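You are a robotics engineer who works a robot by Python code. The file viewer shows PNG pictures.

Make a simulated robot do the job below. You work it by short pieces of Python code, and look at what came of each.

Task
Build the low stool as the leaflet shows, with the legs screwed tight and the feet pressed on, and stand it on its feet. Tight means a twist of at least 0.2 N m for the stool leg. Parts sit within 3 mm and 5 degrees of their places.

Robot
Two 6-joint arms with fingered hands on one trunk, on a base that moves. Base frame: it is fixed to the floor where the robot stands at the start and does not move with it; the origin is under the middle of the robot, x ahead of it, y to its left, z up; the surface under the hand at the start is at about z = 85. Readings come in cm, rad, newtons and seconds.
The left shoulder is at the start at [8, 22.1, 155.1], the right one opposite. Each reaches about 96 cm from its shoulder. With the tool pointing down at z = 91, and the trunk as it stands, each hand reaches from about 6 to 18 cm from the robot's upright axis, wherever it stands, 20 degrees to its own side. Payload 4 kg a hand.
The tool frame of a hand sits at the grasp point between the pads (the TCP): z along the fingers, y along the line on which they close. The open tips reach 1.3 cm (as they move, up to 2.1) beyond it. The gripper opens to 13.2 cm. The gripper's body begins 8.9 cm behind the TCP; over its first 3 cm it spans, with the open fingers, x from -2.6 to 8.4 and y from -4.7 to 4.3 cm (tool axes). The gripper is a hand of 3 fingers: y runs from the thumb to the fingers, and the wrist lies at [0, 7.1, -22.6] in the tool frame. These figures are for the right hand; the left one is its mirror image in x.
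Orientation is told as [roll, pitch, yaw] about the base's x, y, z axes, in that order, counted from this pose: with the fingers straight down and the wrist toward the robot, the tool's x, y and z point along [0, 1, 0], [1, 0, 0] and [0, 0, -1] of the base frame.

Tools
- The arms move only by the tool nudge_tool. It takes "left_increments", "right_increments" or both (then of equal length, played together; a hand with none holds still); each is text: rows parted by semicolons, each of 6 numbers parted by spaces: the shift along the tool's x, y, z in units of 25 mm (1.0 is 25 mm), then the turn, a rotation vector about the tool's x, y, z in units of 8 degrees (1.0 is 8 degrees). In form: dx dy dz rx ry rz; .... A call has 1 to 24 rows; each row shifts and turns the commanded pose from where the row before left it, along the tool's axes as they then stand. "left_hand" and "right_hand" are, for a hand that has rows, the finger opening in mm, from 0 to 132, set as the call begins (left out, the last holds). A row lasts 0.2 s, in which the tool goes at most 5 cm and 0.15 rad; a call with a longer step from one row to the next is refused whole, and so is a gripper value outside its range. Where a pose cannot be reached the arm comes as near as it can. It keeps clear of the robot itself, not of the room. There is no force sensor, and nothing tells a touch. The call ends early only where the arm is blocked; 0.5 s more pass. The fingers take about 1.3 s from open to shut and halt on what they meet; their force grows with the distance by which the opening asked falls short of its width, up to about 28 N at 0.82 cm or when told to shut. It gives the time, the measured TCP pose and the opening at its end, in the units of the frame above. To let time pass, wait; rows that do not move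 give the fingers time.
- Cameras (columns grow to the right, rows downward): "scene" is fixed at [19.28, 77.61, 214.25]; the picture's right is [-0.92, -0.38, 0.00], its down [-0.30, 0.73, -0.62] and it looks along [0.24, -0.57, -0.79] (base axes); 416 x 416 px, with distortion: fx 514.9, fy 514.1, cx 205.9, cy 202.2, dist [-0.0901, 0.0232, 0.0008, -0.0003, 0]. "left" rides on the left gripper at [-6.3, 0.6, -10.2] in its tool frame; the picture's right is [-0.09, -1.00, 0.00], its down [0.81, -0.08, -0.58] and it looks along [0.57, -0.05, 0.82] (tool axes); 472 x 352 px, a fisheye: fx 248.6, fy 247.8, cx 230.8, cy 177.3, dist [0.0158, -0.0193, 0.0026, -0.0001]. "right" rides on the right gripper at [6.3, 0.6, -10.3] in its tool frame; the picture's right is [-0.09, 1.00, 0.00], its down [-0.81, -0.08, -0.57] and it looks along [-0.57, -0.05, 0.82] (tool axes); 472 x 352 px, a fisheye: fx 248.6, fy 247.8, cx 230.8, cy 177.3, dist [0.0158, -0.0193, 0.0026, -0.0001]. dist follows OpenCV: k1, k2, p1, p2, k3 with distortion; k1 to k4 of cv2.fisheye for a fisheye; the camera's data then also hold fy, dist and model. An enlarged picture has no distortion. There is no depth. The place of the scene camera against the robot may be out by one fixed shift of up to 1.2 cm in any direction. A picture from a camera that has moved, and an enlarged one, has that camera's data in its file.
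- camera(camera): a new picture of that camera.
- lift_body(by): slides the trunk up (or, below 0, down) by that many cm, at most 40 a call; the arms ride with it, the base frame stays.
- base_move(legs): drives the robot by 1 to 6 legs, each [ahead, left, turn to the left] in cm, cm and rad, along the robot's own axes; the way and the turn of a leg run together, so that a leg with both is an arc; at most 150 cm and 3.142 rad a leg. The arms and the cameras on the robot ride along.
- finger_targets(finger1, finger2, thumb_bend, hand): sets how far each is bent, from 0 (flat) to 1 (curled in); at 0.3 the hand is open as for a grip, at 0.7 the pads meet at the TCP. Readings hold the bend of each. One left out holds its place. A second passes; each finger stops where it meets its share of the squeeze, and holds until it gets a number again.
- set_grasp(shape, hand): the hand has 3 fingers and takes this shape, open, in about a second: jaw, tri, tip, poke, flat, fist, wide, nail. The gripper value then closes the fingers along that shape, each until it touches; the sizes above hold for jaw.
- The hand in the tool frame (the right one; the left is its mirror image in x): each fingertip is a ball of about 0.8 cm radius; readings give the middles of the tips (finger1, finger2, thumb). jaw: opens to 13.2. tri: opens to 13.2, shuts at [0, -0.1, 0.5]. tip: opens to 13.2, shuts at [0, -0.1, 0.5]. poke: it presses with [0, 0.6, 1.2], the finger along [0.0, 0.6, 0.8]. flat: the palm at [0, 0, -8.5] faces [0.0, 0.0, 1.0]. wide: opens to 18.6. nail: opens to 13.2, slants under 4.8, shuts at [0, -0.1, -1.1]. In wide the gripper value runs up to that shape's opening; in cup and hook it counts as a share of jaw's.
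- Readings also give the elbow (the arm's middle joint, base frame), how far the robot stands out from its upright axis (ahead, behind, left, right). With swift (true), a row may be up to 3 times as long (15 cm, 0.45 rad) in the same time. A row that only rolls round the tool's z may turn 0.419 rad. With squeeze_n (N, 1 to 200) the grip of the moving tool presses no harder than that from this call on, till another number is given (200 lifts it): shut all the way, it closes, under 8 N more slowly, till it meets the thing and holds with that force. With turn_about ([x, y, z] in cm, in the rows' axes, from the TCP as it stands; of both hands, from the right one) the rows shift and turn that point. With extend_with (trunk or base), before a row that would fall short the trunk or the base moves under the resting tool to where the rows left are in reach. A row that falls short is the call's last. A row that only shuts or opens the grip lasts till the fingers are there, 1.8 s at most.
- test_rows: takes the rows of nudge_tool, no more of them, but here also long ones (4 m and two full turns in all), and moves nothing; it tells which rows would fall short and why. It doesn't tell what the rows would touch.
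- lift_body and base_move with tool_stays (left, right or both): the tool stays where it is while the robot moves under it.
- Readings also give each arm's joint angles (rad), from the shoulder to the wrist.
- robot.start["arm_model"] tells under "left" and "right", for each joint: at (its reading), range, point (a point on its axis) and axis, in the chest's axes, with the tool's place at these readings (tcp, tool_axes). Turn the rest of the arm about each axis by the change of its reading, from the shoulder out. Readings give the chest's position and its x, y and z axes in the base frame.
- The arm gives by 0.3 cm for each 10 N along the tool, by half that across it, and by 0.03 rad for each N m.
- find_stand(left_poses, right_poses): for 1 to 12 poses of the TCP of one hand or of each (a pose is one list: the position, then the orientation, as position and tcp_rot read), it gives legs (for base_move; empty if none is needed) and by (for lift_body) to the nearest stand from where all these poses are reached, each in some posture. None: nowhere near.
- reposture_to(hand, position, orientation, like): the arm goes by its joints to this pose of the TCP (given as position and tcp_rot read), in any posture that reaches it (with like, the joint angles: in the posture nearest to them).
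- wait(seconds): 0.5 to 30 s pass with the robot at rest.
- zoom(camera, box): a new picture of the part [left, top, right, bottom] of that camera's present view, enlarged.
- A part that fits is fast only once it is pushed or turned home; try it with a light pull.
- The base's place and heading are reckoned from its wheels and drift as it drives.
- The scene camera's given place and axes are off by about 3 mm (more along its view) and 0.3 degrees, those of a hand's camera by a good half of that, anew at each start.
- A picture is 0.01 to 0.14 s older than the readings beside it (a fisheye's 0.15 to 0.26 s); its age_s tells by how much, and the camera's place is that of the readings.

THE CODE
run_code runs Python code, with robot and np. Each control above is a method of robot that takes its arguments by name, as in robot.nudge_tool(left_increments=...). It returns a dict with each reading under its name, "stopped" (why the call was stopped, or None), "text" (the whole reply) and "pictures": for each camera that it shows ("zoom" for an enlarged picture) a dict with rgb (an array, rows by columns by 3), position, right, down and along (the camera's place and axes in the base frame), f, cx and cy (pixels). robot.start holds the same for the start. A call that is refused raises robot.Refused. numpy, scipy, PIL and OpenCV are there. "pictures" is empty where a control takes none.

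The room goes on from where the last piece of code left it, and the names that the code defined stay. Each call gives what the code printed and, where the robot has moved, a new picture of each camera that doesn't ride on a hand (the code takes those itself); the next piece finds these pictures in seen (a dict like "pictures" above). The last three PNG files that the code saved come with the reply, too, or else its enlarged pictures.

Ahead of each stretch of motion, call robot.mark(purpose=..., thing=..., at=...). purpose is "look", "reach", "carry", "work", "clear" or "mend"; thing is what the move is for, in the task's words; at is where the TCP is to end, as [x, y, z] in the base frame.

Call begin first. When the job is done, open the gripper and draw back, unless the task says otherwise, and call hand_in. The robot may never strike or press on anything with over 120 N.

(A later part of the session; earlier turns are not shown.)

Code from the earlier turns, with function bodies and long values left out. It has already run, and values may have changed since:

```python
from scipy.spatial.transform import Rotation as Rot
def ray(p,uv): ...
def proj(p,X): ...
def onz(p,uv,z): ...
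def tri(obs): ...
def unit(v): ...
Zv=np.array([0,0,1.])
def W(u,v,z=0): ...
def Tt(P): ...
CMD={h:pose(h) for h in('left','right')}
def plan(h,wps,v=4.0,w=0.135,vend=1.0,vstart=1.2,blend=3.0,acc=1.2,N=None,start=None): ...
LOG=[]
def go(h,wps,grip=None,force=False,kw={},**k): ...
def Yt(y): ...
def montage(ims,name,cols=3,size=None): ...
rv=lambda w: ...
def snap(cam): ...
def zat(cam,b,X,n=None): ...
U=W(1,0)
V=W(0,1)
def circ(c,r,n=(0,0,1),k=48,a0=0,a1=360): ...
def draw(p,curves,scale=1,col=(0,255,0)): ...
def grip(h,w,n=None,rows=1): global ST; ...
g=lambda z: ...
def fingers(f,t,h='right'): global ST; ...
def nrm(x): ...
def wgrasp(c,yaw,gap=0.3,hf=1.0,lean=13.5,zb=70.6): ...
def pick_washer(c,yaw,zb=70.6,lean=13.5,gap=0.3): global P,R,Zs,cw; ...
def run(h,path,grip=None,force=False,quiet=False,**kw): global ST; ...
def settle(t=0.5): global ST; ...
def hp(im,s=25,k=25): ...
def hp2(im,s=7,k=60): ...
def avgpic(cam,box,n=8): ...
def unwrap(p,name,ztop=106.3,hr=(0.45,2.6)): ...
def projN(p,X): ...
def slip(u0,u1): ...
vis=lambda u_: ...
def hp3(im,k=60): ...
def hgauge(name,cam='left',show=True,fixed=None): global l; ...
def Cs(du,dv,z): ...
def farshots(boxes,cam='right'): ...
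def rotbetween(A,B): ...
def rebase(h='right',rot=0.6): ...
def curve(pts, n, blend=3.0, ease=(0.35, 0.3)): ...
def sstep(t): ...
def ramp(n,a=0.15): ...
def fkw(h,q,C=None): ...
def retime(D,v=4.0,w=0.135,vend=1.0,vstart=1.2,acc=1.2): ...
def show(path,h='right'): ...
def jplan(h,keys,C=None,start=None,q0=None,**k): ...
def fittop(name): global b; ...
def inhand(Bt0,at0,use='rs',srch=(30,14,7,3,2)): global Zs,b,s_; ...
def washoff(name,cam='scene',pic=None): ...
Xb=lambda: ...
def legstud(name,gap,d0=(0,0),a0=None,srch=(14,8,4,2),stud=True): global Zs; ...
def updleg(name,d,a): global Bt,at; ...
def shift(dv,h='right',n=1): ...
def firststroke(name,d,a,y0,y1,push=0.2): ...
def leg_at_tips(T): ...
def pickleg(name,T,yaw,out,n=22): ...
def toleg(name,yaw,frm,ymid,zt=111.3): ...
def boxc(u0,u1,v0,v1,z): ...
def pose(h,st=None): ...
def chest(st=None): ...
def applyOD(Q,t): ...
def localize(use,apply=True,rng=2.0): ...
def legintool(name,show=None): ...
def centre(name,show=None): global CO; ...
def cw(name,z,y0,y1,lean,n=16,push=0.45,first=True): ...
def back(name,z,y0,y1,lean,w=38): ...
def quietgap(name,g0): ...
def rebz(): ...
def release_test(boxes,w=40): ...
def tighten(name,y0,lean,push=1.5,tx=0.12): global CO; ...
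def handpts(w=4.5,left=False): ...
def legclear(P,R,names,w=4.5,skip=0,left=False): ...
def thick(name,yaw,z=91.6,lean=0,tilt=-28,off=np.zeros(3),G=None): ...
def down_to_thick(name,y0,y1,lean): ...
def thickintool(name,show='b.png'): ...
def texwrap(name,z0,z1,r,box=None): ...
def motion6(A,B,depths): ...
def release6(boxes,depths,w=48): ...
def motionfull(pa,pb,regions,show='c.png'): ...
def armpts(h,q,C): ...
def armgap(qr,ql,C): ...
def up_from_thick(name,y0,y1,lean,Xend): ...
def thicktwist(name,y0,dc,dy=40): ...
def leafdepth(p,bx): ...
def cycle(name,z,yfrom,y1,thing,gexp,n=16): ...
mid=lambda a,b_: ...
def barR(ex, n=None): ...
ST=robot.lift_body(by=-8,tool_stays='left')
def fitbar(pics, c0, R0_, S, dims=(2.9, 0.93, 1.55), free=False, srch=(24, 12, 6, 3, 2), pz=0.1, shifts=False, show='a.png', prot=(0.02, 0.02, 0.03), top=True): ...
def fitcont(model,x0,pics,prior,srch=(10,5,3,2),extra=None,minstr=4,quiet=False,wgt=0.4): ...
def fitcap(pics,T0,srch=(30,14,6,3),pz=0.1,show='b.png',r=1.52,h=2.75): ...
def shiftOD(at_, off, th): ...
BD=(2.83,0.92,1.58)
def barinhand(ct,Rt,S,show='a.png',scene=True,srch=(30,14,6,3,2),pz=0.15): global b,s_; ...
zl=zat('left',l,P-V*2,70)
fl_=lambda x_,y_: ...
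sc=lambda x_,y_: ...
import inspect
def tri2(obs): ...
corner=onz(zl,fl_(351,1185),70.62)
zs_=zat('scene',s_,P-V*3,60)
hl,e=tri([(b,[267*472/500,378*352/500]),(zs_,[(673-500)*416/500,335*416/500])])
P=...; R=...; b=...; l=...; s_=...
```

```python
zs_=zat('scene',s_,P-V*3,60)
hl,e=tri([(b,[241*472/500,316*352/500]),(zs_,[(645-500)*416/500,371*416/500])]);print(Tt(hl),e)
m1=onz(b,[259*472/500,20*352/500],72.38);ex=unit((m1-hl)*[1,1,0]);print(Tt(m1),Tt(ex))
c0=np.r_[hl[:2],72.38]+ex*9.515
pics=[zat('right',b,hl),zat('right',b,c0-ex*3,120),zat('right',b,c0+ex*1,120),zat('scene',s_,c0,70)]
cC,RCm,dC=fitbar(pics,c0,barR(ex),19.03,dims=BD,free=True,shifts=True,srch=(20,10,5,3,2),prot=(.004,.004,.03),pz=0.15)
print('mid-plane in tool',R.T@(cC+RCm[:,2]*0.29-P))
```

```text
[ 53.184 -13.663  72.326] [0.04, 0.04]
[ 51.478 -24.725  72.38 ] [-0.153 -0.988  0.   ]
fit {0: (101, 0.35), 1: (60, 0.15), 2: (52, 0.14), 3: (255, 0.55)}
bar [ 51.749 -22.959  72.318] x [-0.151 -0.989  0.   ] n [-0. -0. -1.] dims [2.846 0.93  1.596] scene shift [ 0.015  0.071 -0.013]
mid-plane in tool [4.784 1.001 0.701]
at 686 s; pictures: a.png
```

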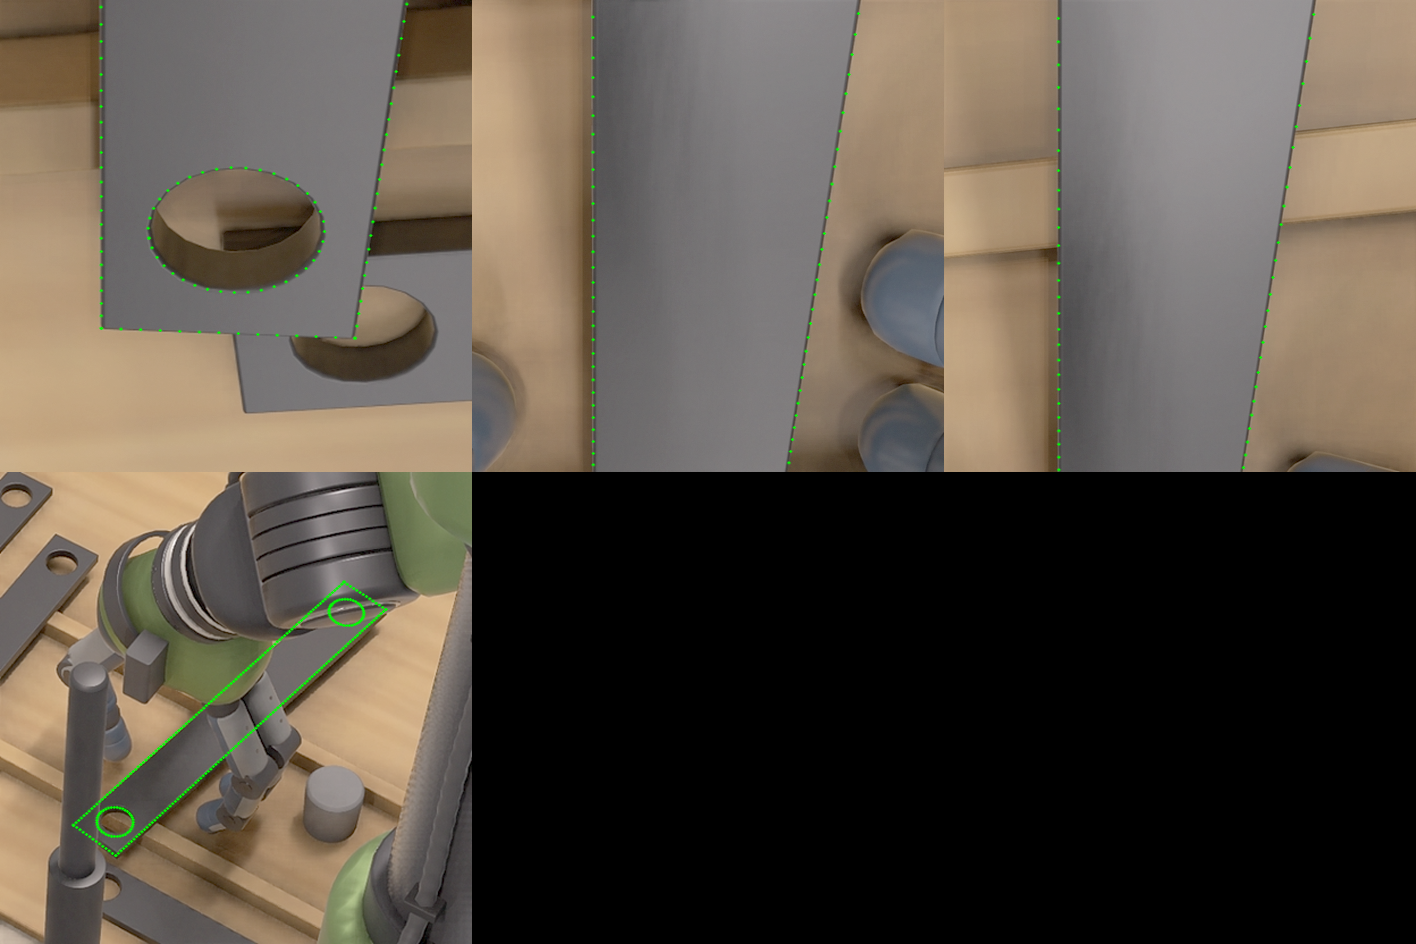

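```python
BD=(2.84,0.925,1.59)
RC=barR(unit(RCm[:,0]*[1,1,0]));e=pose('right')[0]-CMD['right'][0]
PCg=cC-RC[:,0]*1.6+Zv*(-0.29+0.17+0.47)-e*[0.5,0.5,0]
robot.mark(purpose='reach',thing='long black bar 1',at=list(PCg))
go('right',[(PCg,RC)],v=1.2,vstart=0.7,vend=0.5,w=0.06,grip=42);settle()
P,R=pose('right');b=snap('right')
c2,R2,_=fitbar([zat('right',b,cC-RC[:,0]*9.5),zat('right',b,cC-RC[:,0]*1,120)],cC,RCm,19.03,dims=BD,srch=(20,8,3,2),prot=(.003,.003,.02),pz=0.2,show=None)
print('mid-plane in tool',R.T@(c2+R2[:,2]*0.29-P),Rot.from_matrix(R.T@R2).as_rotvec(),ST['right_fingertips'])
```

```text
right t=687.2 tab [ 52.015 -21.446  72.51 ] yaw_t 171.3 err [-0.006 -0.156 -0.158] [ 0.001 -0.001  0.   ] w 4.27 chest z 150.25 stopped: None
fit {0: (104, 0.29), 1: (67, 0.23)}
bar [ 51.817 -22.923  72.2  ] x [-0.151 -0.988  0.001] n [-0.    -0.001 -1.   ] dims [2.84  0.925 1.59 ] scene shift [0. 0. 0.]
mid-plane in tool [ 1.487 -0.034  0.589] [-0.001  0.002  0.002] [[1.21, 2.78, 0.52], [-1.23, 2.8, 0.56], [0.07, -2.94, 0.33]]
at 688 s; pictures: scene, 1812_zoom.png, 1813_zoom.png
```

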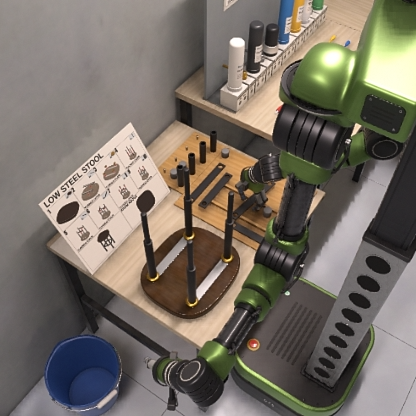

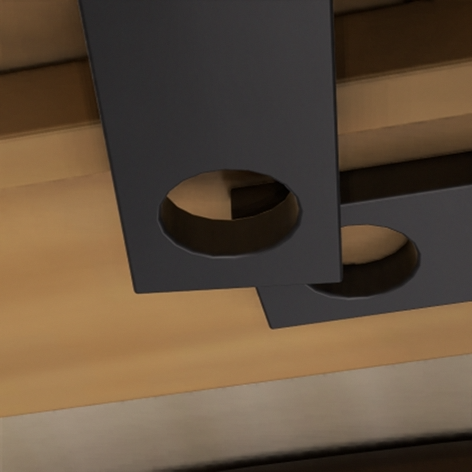

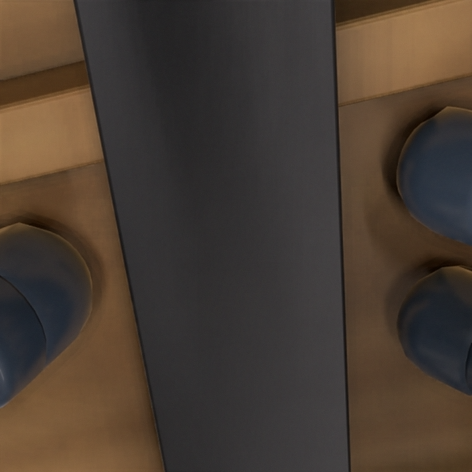

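```python
grip('right',22,14)
if ST['right_width']>2.35:
    robot.mark(purpose='carry',thing='long black bar 1',at=list(np.r_[mid('FL','FR')[:2],94.2]))
    P,R=CMD['right'];go('right',[(P+Zv*3,R)],v=1.2,vstart=0.5,vend=0.8);settle()
    ct,Rt=barinhand(np.array([1.5,0.0,0.15]),np.eye(3),19.03);print(ST['right_fingertips'],ST['right_width'])
```

```text
right t=689.4 tab [ 52.03  -21.422  72.49 ] yaw_t 171.4 err [ 0.009 -0.132 -0.178] [0.001 0.001 0.001] w 2.81 chest z 150.25 stopped: None
[[1.18, 2.03, 0.37], [-1.17, 2.0, 0.39], [0.01, -2.02, 0.23]] [0.63, 0.63, 0.62]
right t=690.5 tab [ 52.064 -21.343  75.67 ] yaw_t 171.4 err [ 0.043 -0.053  0.002] [ 0.003 -0.001  0.001] w 2.79 chest z 150.25 stopped: None
fit {0: (70, 0.18), 1: (65, 0.27), 2: (45, 0.15), 3: (269, 0.56)}
bar [ 51.692 -23.349  75.07 ] x [-0.141 -0.982 -0.126] n [ 0.026  0.124 -0.992] dims [2.84  0.925 1.59 ] scene shift [-0.081  0.084 -0.023]
ct [2.048 0.086 0.594] rot [ 0.009 -0.124 -0.007]
[[1.18, 2.03, 0.37], [-1.17, 2.0, 0.39], [0.01, -2.02, 0.23]] 2.79
at 691 s; pictures: scene, a.png
```

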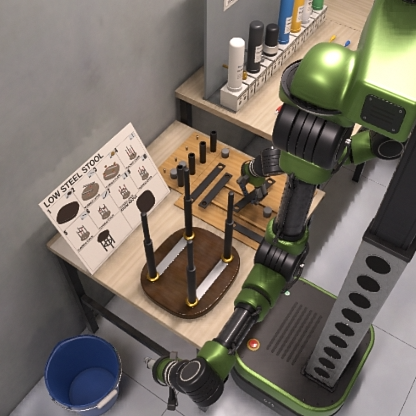

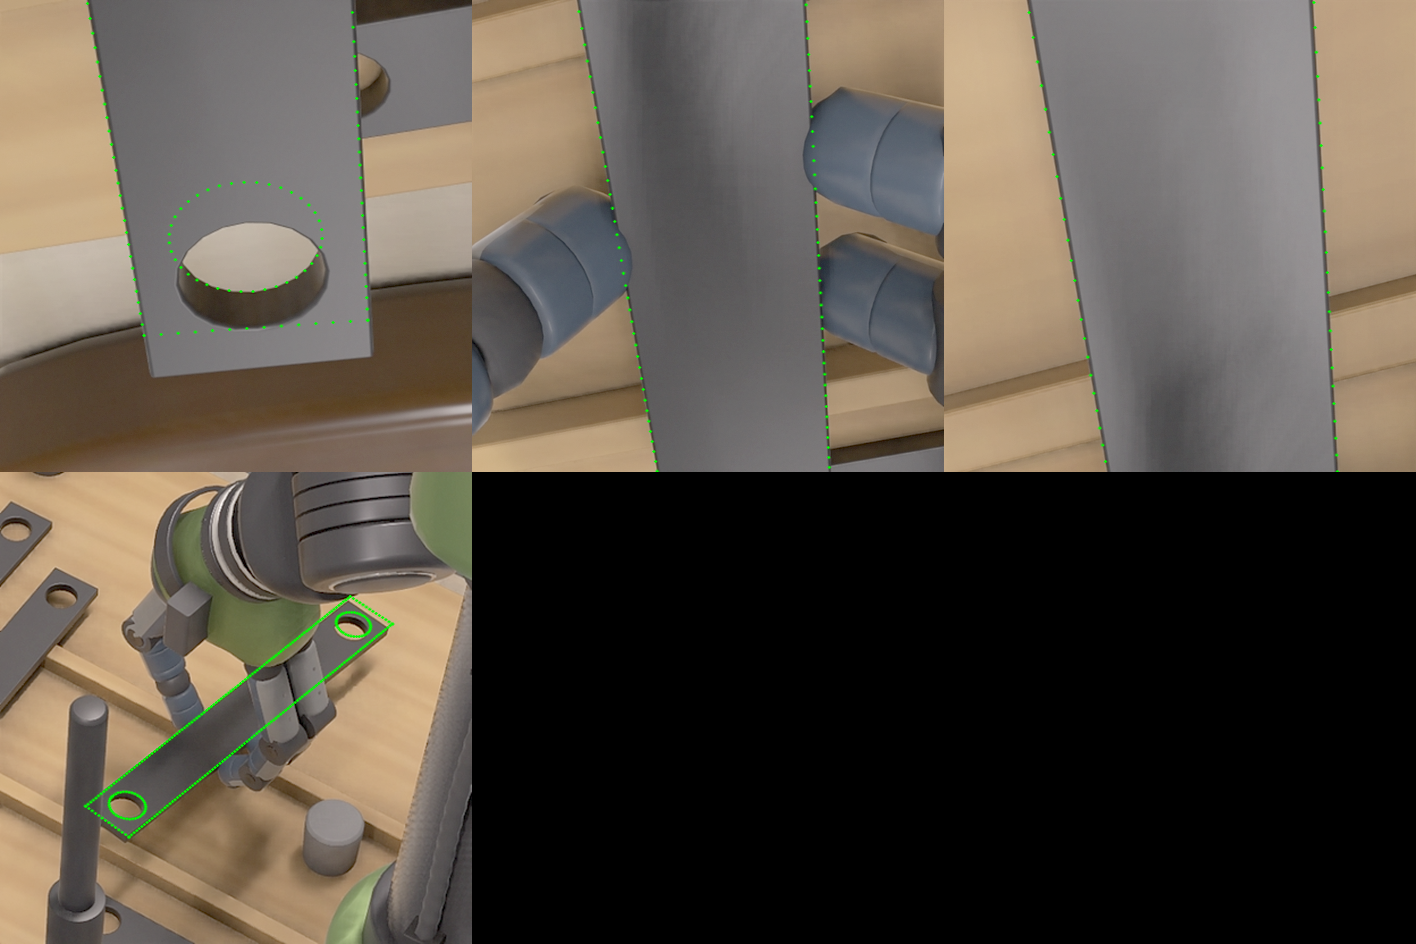

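```python
ct,Rt=barinhand(np.array([1.5,0.08,0.5]),rv([0,-0.14,0]),19.03,srch=(12,6,3,2),show=None)
settle(1.0)
ct,Rt=barinhand(ct,Rt,19.03,srch=(8,4,2))
```

```text
fit {0: (99, 0.43), 1: (63, 0.21), 2: (46, 0.1), 3: (264, 0.26)}
bar [ 51.749 -22.932  75.168] x [-0.138 -0.98  -0.144] n [ 0.015  0.143 -0.99 ] dims [2.84  0.925 1.59 ] scene shift [-0.132 -0.067 -0.001]
ct [1.627 0.092 0.498] rot [-0.004 -0.141 -0.01 ]
fit {0: (102, 0.39), 1: (62, 0.22), 2: (47, 0.03), 3: (275, 0.28)}
bar [ 51.814 -22.923  75.074] x [-0.135 -0.976 -0.17 ] n [ 0.006  0.171 -0.985] dims [2.84  0.925 1.59 ] scene shift [-0.129 -0.072  0.001]
ct [1.622 0.034 0.581] rot [-0.018 -0.168 -0.014]
at 692 s; pictures: scene, a.png
```

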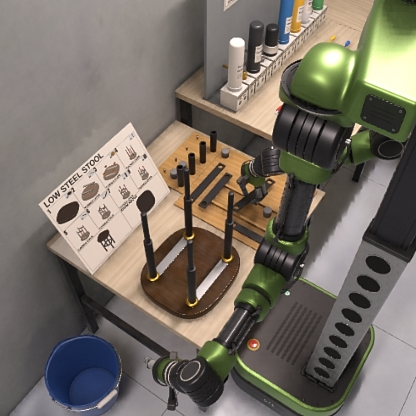

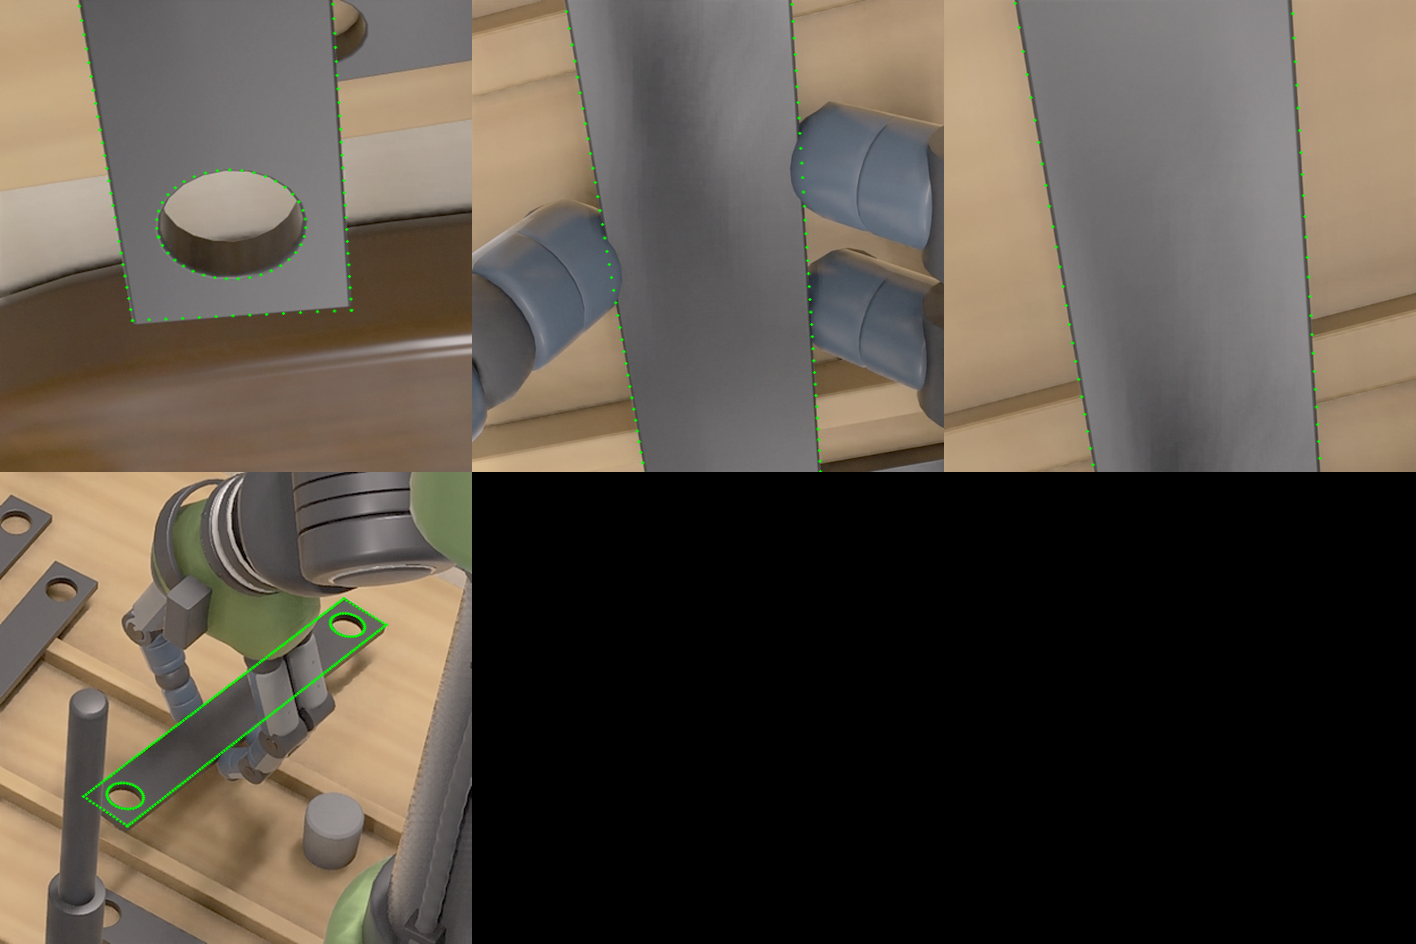

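```python
robot.mark(purpose='mend',thing='long black bar 1',at=list(W(52.6,-18.0,72.5)))
P,R=CMD['right'];go('right',[(np.r_[(P+V*3.2+U*0.5)[:2],74.2],R),(np.r_[(P+V*3.4+U*0.5)[:2],72.62],R)],v=1.6,vstart=1.2,vend=0.4,blend=0.8)
grip('right',42,200)
P,R=pose('right');b=snap('right');s_=snap('scene');c0=np.r_[(P+R@[1.6,0,0])[:2],72.32];ex=unit(R[:,0]*[1,1,0])
pics=[zat('right',b,c0-ex*9.5),zat('right',b,c0-ex*3,120),zat('right',b,c0+ex*1,120),zat('scene',s_,c0,70)]
cC,RCm,dC=fitbar(pics,c0,barR(ex),19.03,dims=BD,shifts=True,srch=(30,14,6,3,2),prot=(.004,.004,.03),pz=0.1)
print('mid-plane in tool',R.T@(cC+RCm[:,2]*0.29-P))
```

```text
right t=693.4 tab [ 52.378 -17.885  72.66 ] yaw_t 171.4 err [-0.143  0.005  0.04 ] [0.001 0.001 0.001] w 2.65 chest z 150.25 stopped: None
right t=694.6 tab [ 52.52  -17.925  72.61 ] yaw_t 171.4 err [-0.001 -0.035 -0.01 ] [ 0.001 -0.001  0.001] w 4.24 chest z 150.25 stopped: None
[[1.23, 2.85, 0.39], [-1.26, 2.88, 0.54], [-0.03, -3.02, 0.38]] [0.58, 0.58, 0.57]
fit {0: (110, 0.25), 1: (80, 0.23), 2: (57, 0.06), 3: (225, 0.49)}
bar [ 52.261 -19.371  72.316] x [-0.126 -0.992  0.001] n [-0.001 -0.    -1.   ] dims [2.84  0.925 1.59 ] scene shift [-0.092 -0.036 -0.002]
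mid-plane in tool [1.469 0.041 0.582]
at 695 s; pictures: scene, a.png
```

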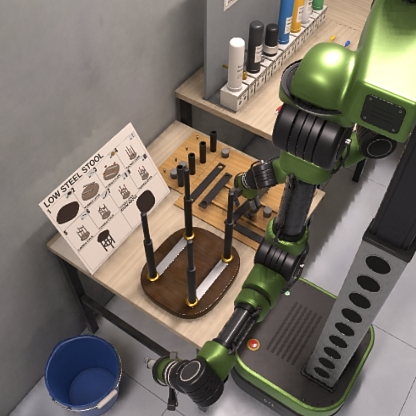

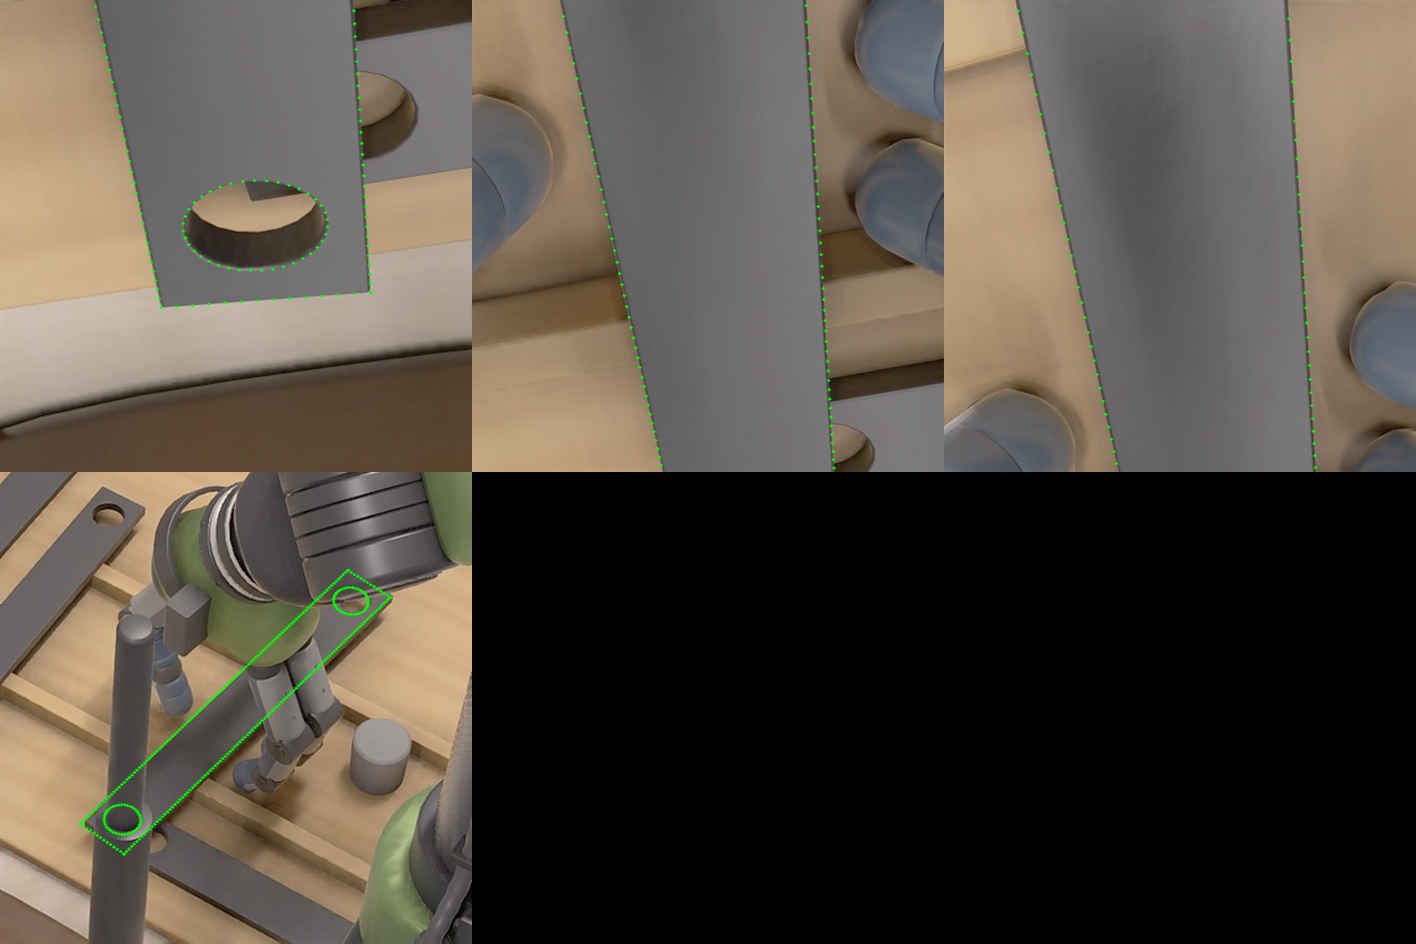

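```python
RC=barR(unit(RCm[:,0]*[1,1,0]));e=pose('right')[0]-CMD['right'][0]
PCg=cC-RC[:,0]*0.2+Zv*(-0.29+0.43)-e
robot.mark(purpose='reach',thing='long black bar 1',at=list(PCg))
go('right',[(PCg,RC)],v=0.8,vstart=0.6,vend=0.4,w=0.06);settle()
P,R=pose('right');b=snap('right')
c2,R2,_=fitbar([zat('right',b,cC-RC[:,0]*9.5),zat('right',b,cC,120)],cC,RCm,19.03,dims=BD,srch=(20,8,3,2),prot=(.003,.003,.02),pz=0.2,show=None)
mt=R.T@(c2+R2[:,2]*0.29-P);print('mid-plane in tool',mt)
if 0.36<mt[2]<0.52:
    grip('right',20,18)
    if ST['right_width']>2.35:
        robot.mark(purpose='carry',thing='long black bar 1',at=list(np.r_[mid('FL','FR')[:2],94.2]))
        P,R=CMD['right'];go('right',[(P+Zv*3,R)],v=1.2,vstart=0.5,vend=0.8);settle()
        ct,Rt=barinhand(mt-[0,0,0.29],np.eye(3),19.03,srch=(16,8,3,2),show=None);settle(0.8)
        ct,Rt=barinhand(ct,Rt,19.03,srch=(8,4,2));print(ST['right_fingertips'],ST['right_width'])
```

```text
right t=695.6 tab [ 52.326 -19.135  72.48 ] yaw_t 172.7 err [0.039 0.002 0.014] [ 0.003 -0.    -0.001] w 4.27 chest z 150.25 stopped: None
fit {0: (114, 0.21), 1: (68, 0.23)}
bar [ 52.266 -19.311  72.353] x [-0.127 -0.992  0.001] n [-0.001 -0.001 -1.   ] dims [2.84  0.925 1.59 ] scene shift [0. 0. 0.]
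mid-plane in tool [0.157 0.025 0.367]
right t=697.7 tab [ 52.267 -19.056  72.29 ] yaw_t 172.7 err [-0.02   0.081 -0.176] [ 0.001 -0.    -0.001] w 2.59 chest z 150.25 stopped: None
[[1.23, 1.98, 0.49], [-1.18, 1.86, 0.49], [-0.02, -1.98, 0.36]] [0.63, 0.63, 0.62]
right t=698.8 tab [ 52.321 -19.116  75.46 ] yaw_t 172.7 err [ 0.034  0.022 -0.006] [ 0.003 -0.    -0.001] w 1.19 chest z 150.25 stopped: None
fit {0: (11, 0.44), 1: (10, 1.0), 2: (10, 1.3), 3: (150, 0.81)}
bar [ 52.211 -19.665  75.546] x [-0.129 -0.991 -0.029] n [-0.006  0.03  -1.   ] dims [2.84  0.925 1.59 ] scene shift [ 0.089 -0.036  0.013]
ct [ 0.581  0.043 -0.037] rot [-0.01  -0.028  0.002]
fit {0: (13, 0.28), 1: (5, 0.84), 2: (11, 0.99), 3: (138, 0.72)}
bar [ 52.226 -19.705  75.472] x [-0.127 -0.991 -0.036] n [-0.003  0.037 -0.999] dims [2.84  0.925 1.59 ] scene shift [0.056 0.004 0.004]
ct [ 0.638  0.016 -0.052] rot [-0.007 -0.035  0.001]
[[1.26, 1.77, 0.51], [-1.14, 1.77, 0.45], [-0.06, -1.95, 0.42]] 2.08
at 700 s; pictures: scene, a.png
```

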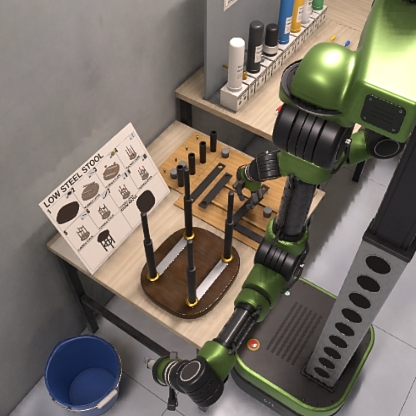

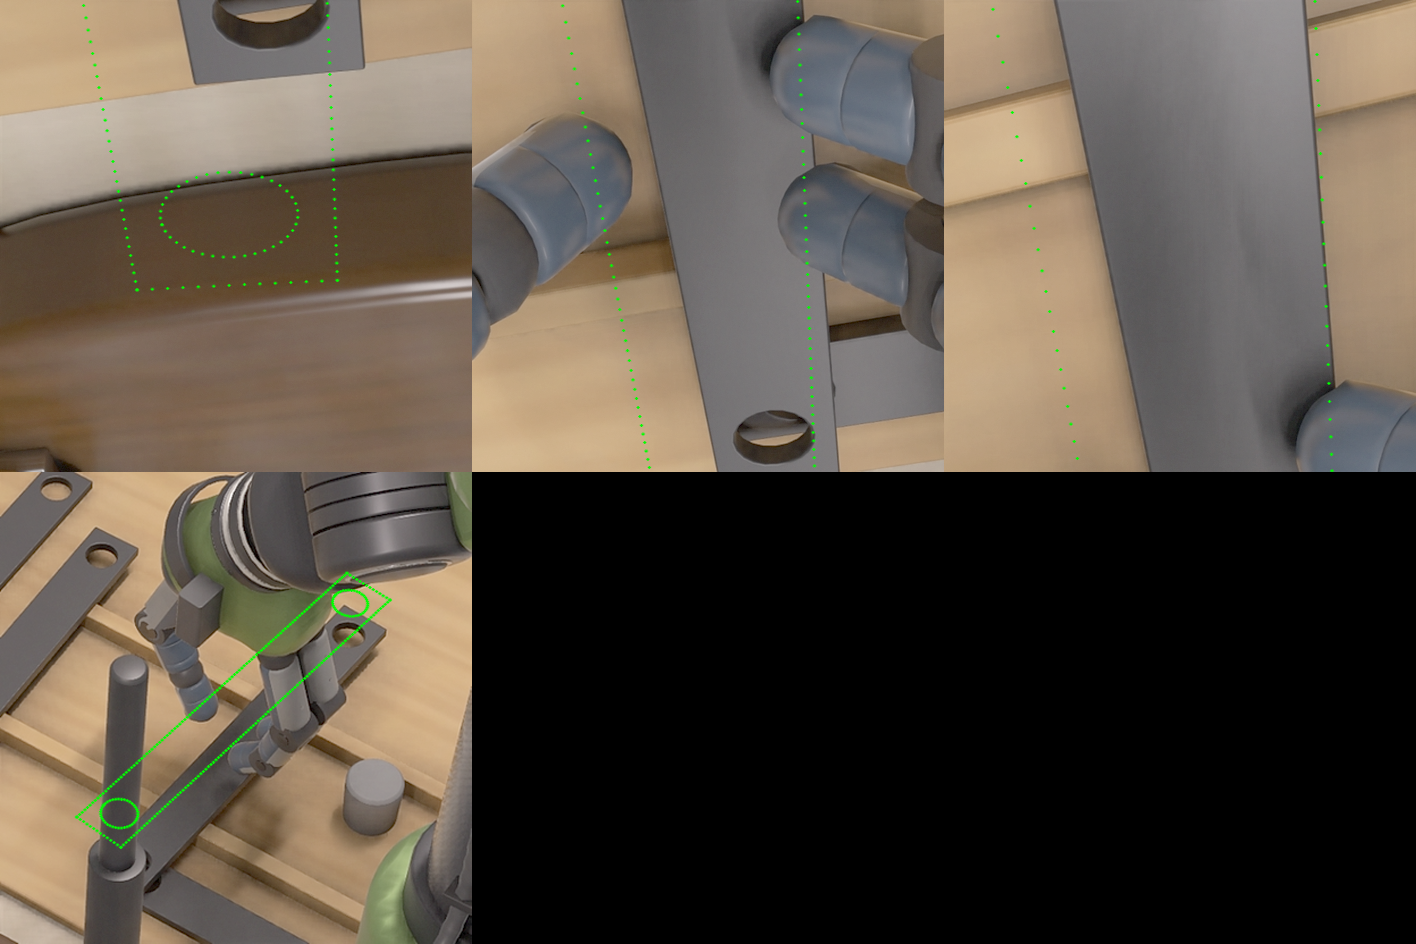

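```python
P,R=pose('right');b=snap('right');s_=snap('scene');l=snap('left');tips=[P+R@np.array(t_) for t_ in ST['right_fingertips']]
def ballc(p,T,r=0.8): return circ(T,r,unit(p['position']-T),24)
z1=zat('left',l,P,26);z2=zat('scene',s_,P,20);z3=zat('right',b,P+R@[0.5,1.5,0.5],60);z4=zat('right',b,P+R@[0,-1.5,0.5],60)
ims=[draw(dict(p,rgb=g(p)),[ballc(p,T) for T in tips],700/p['rgb'].shape[0]) for p in(z1,z2,z3,z4)];ims[0]=ims[0][::-1,::-1]
montage(ims,'a.png',size=700,cols=2)
for h,c,s in LOG[-14:]: print(round(s['clock'],1),s['right_width'],s['right_fingertips'],s['right_bend'])
```

```text
641.5 3.82 [[1.24, 2.75, 0.58], [-1.25, 2.76, 0.47], [0.02, -2.78, 0.45]] [0.58, 0.58, 0.58]
648.7 0.85 [[1.19, 0.82, 0.47], [-1.26, 1.08, 0.54], [0.06, -0.99, 0.18]] [0.7, 0.68, 0.68]
650.9 0.63 [[1.16, 0.25, 0.19], [-1.21, 1.52, 0.67], [0.02, -0.75, 0.14]] [0.73, 0.66, 0.68]
656.5 4.84 [[1.21, 3.18, 0.53], [-1.21, 3.23, 0.42], [0.03, -3.34, 0.45]] [0.55, 0.55, 0.55]
661.3 1.98 [[1.22, 1.66, 0.39], [-1.17, 1.55, 0.31], [-0.06, -1.64, 0.32]] [0.65, 0.66, 0.64]
669.0 4.52 [[1.21, 3.12, 0.51], [-1.15, 3.08, 0.48], [-0.01, -3.26, 0.43]] [0.56, 0.56, 0.56]
675.9 3.57 [[1.24, 2.55, 0.6], [-1.18, 2.59, 0.56], [-0.01, -2.66, 0.38]] [0.59, 0.59, 0.59]
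679.4 0.15 [[1.18, 0.37, 0.32], [-1.2, 0.38, 0.18], [0.02, -0.1, -0.09]] [0.72, 0.72, 0.77]
681.6 0.03 [[1.13, 0.3, 0.25], [-1.25, 0.31, 0.32], [0.02, 0.01, -0.03]] [0.72, 0.72, 0.76]
687.2 4.27 [[1.21, 2.78, 0.52], [-1.23, 2.8, 0.56], [0.07, -2.94, 0.33]] [0.58, 0.58, 0.57]
690.5 2.79 [[1.18, 2.03, 0.37], [-1.17, 2.0, 0.39], [0.01, -2.02, 0.23]] [0.63, 0.63, 0.62]
693.4 2.65 [[1.22, 1.83, 0.45], [-1.22, 2.06, 0.44], [0.05, -2.08, 0.25]] [0.64, 0.63, 0.62]
695.6 4.27 [[1.19, 2.92, 0.56], [-1.1, 2.89, 0.5], [-0.03, -3.02, 0.38]] [0.57, 0.58, 0.57]
698.8 1.19 [[1.17, 1.29, 0.5], [-1.17, 0.95, 0.37], [-0.02, -1.3, 0.35]] [0.67, 0.69, 0.67]
at 700 s; pictures: a.png
```

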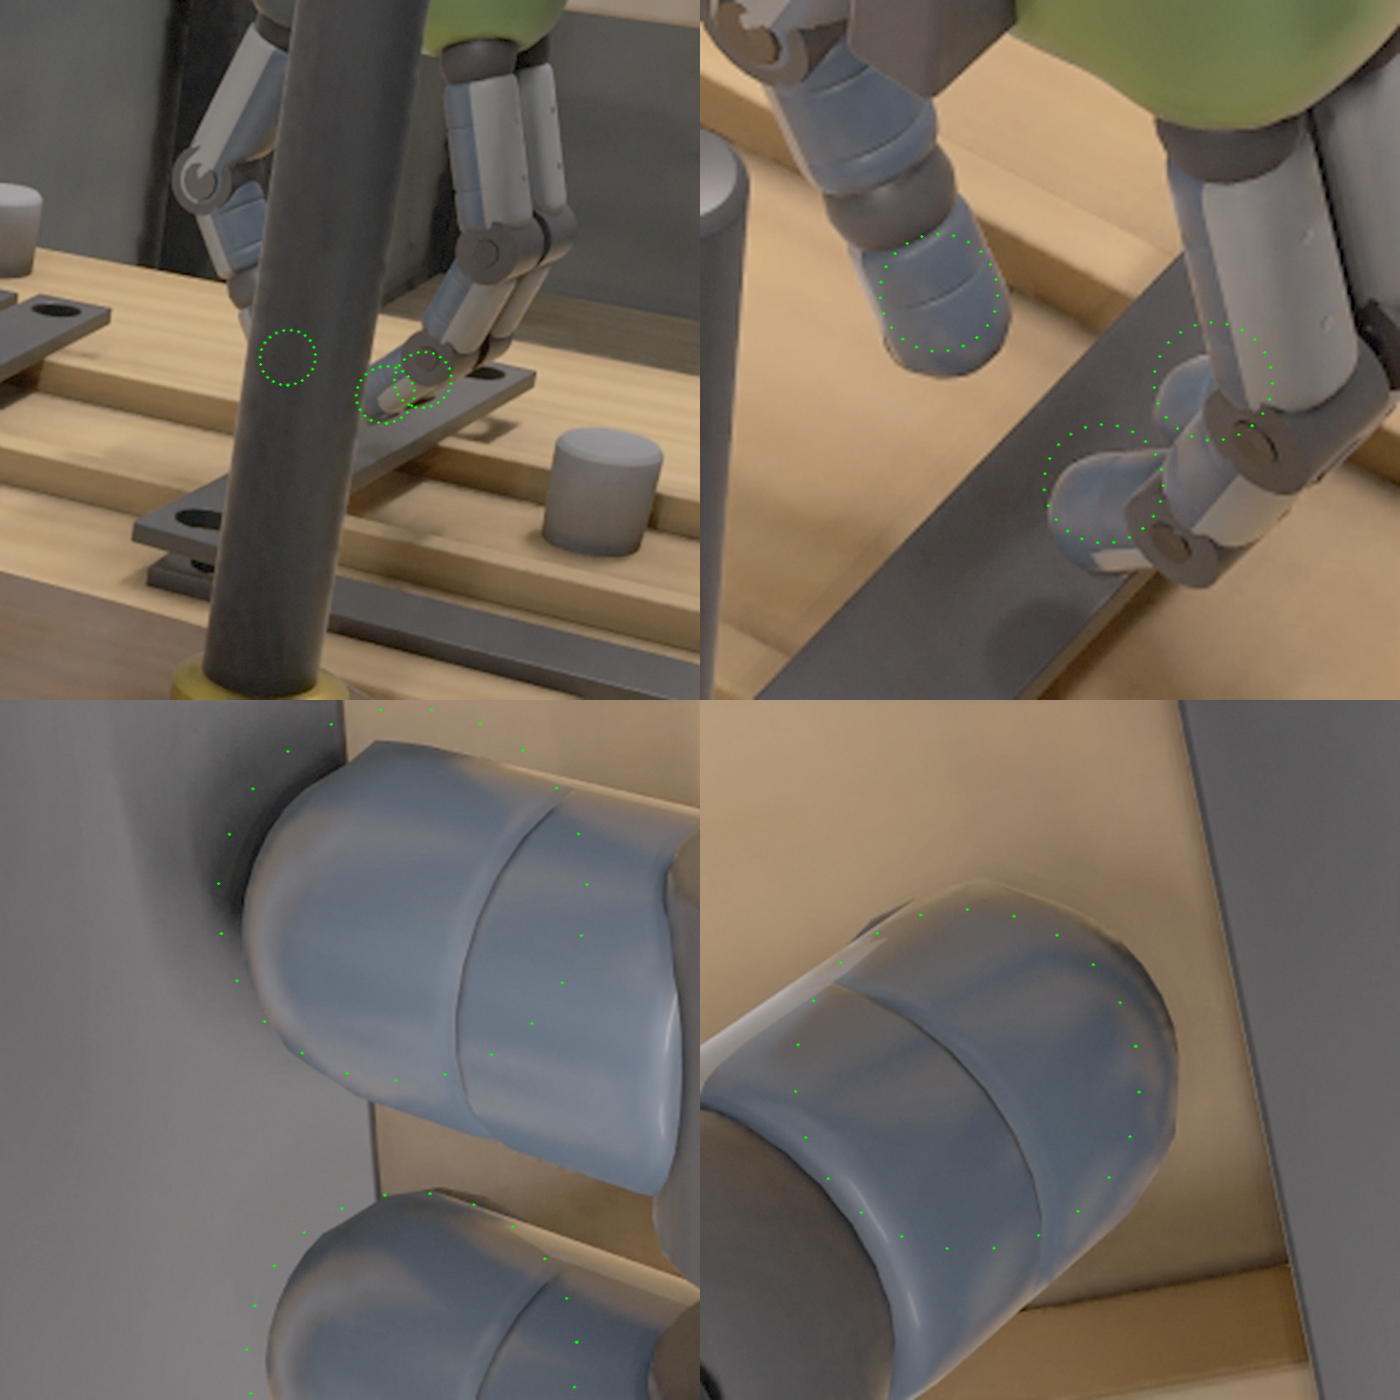

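```python
for h,c,s in LOG:
    if s['right_shape']=='nail' or (s['clock']<110 and 2.2<s['right_width']<3.2):
        print(round(s['clock'],1),s['right_shape'],Tt(np.array(s['right_position'])).round(2),'cmd z %.2f'%c[0][2],np.round(s['right_tcp_rot'],3),s['right_width'],s['right_fingertips'],s['right_bend'])
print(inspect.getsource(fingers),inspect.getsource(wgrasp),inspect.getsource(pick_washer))
print(robot.start['text'][:3000] if 'text' in robot.start else robot.start.keys())
```

```text
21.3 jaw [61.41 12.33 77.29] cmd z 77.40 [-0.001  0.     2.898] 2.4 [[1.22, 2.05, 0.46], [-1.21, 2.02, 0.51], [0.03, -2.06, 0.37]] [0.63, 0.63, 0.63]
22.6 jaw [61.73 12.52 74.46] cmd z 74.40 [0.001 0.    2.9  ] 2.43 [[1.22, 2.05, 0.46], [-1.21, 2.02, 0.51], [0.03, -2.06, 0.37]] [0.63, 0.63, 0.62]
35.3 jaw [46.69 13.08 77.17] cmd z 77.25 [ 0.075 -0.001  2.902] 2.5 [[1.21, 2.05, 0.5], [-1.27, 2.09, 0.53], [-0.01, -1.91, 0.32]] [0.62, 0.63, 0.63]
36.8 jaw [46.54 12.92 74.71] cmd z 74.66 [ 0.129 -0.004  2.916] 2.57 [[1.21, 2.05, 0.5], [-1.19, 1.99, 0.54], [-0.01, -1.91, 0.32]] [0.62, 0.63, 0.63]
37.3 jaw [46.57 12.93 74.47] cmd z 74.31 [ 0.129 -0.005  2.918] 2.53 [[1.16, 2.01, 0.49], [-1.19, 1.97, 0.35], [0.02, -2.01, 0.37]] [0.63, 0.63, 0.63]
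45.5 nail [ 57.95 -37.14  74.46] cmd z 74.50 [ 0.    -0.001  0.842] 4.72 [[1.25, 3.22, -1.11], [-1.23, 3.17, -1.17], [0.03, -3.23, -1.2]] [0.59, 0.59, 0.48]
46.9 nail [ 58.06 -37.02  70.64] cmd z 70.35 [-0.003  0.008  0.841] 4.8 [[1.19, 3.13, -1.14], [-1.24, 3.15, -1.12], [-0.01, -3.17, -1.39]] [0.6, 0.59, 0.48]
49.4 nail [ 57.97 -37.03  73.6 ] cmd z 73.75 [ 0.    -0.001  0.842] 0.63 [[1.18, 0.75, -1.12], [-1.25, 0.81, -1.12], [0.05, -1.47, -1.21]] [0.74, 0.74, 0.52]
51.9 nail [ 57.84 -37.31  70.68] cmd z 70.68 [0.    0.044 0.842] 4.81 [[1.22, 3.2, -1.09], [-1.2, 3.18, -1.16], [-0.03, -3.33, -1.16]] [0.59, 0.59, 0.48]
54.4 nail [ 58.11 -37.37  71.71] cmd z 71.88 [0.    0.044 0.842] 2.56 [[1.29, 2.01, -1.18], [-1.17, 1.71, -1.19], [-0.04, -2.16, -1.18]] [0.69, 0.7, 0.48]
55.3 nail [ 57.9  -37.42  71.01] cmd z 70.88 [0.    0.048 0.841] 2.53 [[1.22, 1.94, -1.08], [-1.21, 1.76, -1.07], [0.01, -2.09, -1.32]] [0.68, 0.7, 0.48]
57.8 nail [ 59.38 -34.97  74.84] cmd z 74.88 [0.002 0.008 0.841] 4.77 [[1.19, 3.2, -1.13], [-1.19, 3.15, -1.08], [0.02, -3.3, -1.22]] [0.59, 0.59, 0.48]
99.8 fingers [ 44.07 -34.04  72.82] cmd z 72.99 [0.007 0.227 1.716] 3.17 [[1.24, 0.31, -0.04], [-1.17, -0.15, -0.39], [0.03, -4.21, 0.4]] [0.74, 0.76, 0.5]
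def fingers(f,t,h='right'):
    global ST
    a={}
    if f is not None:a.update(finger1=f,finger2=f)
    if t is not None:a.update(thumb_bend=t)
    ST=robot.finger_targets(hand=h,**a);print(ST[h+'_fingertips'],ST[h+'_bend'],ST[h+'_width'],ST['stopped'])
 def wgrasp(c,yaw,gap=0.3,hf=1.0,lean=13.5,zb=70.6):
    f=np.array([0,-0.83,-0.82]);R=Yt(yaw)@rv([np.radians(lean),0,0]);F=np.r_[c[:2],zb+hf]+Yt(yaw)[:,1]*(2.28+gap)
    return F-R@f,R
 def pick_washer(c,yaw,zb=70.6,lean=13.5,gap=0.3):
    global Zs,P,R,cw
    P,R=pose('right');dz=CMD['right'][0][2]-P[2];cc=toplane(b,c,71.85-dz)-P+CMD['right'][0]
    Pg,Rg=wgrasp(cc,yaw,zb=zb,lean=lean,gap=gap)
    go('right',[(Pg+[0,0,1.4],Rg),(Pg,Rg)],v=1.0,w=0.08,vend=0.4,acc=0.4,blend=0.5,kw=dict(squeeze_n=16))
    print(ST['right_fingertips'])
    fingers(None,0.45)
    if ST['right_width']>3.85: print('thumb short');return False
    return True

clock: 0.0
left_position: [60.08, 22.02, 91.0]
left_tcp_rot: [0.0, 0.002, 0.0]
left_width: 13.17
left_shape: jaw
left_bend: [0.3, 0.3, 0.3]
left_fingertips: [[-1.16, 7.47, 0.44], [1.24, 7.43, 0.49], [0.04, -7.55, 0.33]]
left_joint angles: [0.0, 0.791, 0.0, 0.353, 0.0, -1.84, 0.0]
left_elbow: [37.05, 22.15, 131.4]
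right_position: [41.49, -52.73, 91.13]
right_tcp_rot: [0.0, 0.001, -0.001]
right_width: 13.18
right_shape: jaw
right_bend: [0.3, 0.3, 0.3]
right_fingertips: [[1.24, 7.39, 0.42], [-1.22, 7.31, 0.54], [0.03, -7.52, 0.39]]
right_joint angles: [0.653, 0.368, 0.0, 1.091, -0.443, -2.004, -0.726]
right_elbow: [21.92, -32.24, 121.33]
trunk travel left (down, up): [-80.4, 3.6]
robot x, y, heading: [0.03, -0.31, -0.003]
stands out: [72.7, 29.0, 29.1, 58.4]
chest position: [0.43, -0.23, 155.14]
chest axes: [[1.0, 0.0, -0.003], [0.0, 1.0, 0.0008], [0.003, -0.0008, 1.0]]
at 700 s; pictures: none, as the robot has not moved
```

```python
P,R=pose('right');c0=W(51.5,-19.3,72.32);ex=RC[:,0]
hl=onz(b,proj(b,c0-ex*9.5),72.32)
pics=[zat('right',b,c0-ex*9.5),zat('right',b,c0+ex*3,120),zat('scene',s_,c0,70)]
cC,RCm,dC=fitbar(pics,c0,barR(ex),19.03,dims=BD,shifts=True,srch=(50,25,12,6,3,2),prot=(.004,.004,.04),pz=0.08)
```

```text
fit {0: (108, 0.29), 1: (62, 0.03), 2: (271, 0.74)}
bar [ 51.877 -19.663  72.328] x [-0.081 -0.997  0.   ] n [-0.001 -0.    -1.   ] dims [2.84  0.925 1.59 ] scene shift [-0.093 -0.123  0.014]
at 700 s; pictures: a.png
```

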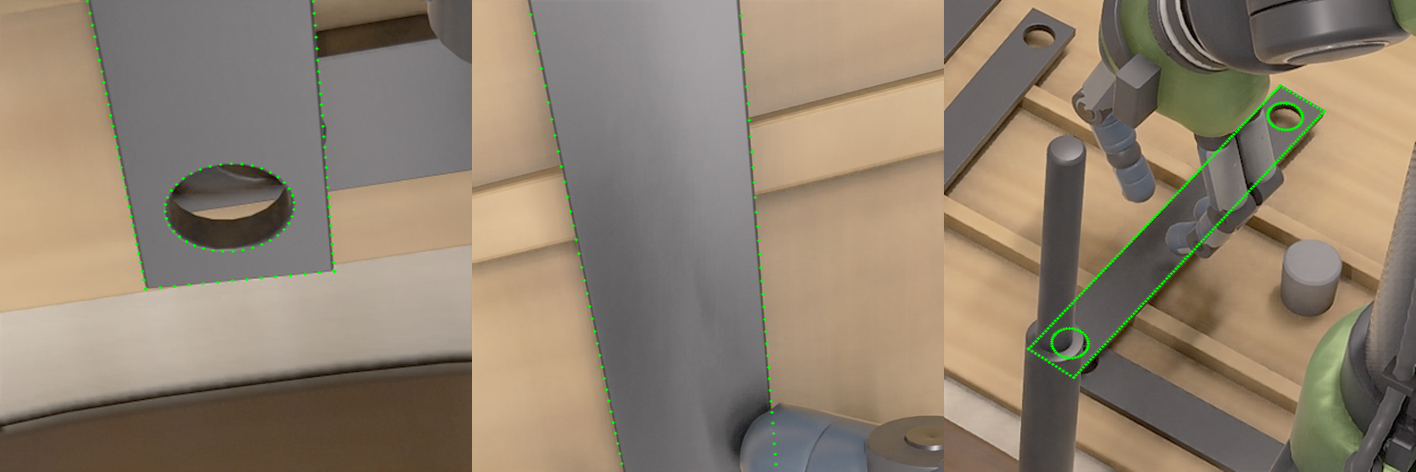

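```python
RC=barR(unit(RCm[:,0]*[1,1,0]));e=pose('right')[0]-CMD['right'][0]
PCg=cC-RC[:,0]*0.15+Zv*(-0.29+0.52)-e*0.5
robot.mark(purpose='mend',thing='long black bar 1',at=list(PCg))
run('right',[CMD['right']]+plan('right',[(PCg+Zv*1.5,RC),(PCg,RC)],v=1.0,vstart=0.6,vend=0.4,w=0.06,blend=0.6),grip=40,squeeze_n=200);settle()
def midtool(c,Rb,S):
    global b
    P,R=pose('right');b=snap('right')
    c2,R2,_=fitbar([zat('right',b,c-Rb[:,0]*S/2),zat('right',b,c,120)],c,Rb,S,dims=BD,srch=(20,8,3,2),prot=(.003,.003,.02),pz=0.2,show=None)
    mt=R.T@(c2+R2[:,2]*0.29-P);print('mid-plane in tool',mt,ST['right_fingertips']);return mt
mt=midtool(cC,RCm,19.03)
if 0.44<mt[2]<0.62:
    grip('right',0,11);settle()
    ct,Rt=barinhand(mt-[0,0,0.29],np.eye(3),19.03,srch=(20,10,4,2));print(ST['right_fingertips'],ST['right_width'])
    P,R=pose('right');l=snap('left');montage([g(zat('left',l,P,40))[::-1,::-1],g(zat('scene',s_,P,30))],'b.png',size=600,cols=2)
```

```text
right t=702.0 tab [ 51.778 -19.44   72.5  ] yaw_t 175.4 err [-0.093  0.105 -0.081] [0.002 0.001 0.002] w 4.01 chest z 150.25 stopped: None
fit {0: (112, 0.19), 1: (70, 0.22)}
bar [ 51.868 -19.533  72.251] x [-0.081 -0.997  0.001] n [-0.001 -0.001 -1.   ] dims [2.84  0.925 1.59 ] scene shift [0. 0. 0.]
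mid-plane in tool [ 0.096 -0.1    0.549] [[1.2, 2.73, 0.62], [-1.18, 2.77, 0.53], [0.02, -2.91, 0.39]]
right t=704.0 tab [ 51.786 -19.428  72.49 ] yaw_t 175.4 err [-0.085  0.117 -0.091] [0.002 0.001 0.002] w 2.32 chest z 150.25 stopped: None
[[1.19, 1.84, 0.64], [-1.2, 1.78, 0.58], [0.07, -2.17, 0.4]] [0.64, 0.64, 0.62]
fit {0: (113, 0.33), 1: (84, 0.59), 2: (46, 0.11), 3: (235, 0.33)}
bar [ 51.883 -19.541  72.146] x [-0.077 -0.997 -0.009] n [-0.018  0.01  -1.   ] dims [2.84  0.925 1.59 ] scene shift [ 0.01  -0.043  0.008]
ct [ 0.103 -0.116  0.334] rot [-0.017 -0.007 -0.003]
[[1.19, 1.84, 0.64], [-1.2, 1.78, 0.58], [0.07, -2.17, 0.4]] 2.33
at 705 s; pictures: scene, a.png, b.png
```

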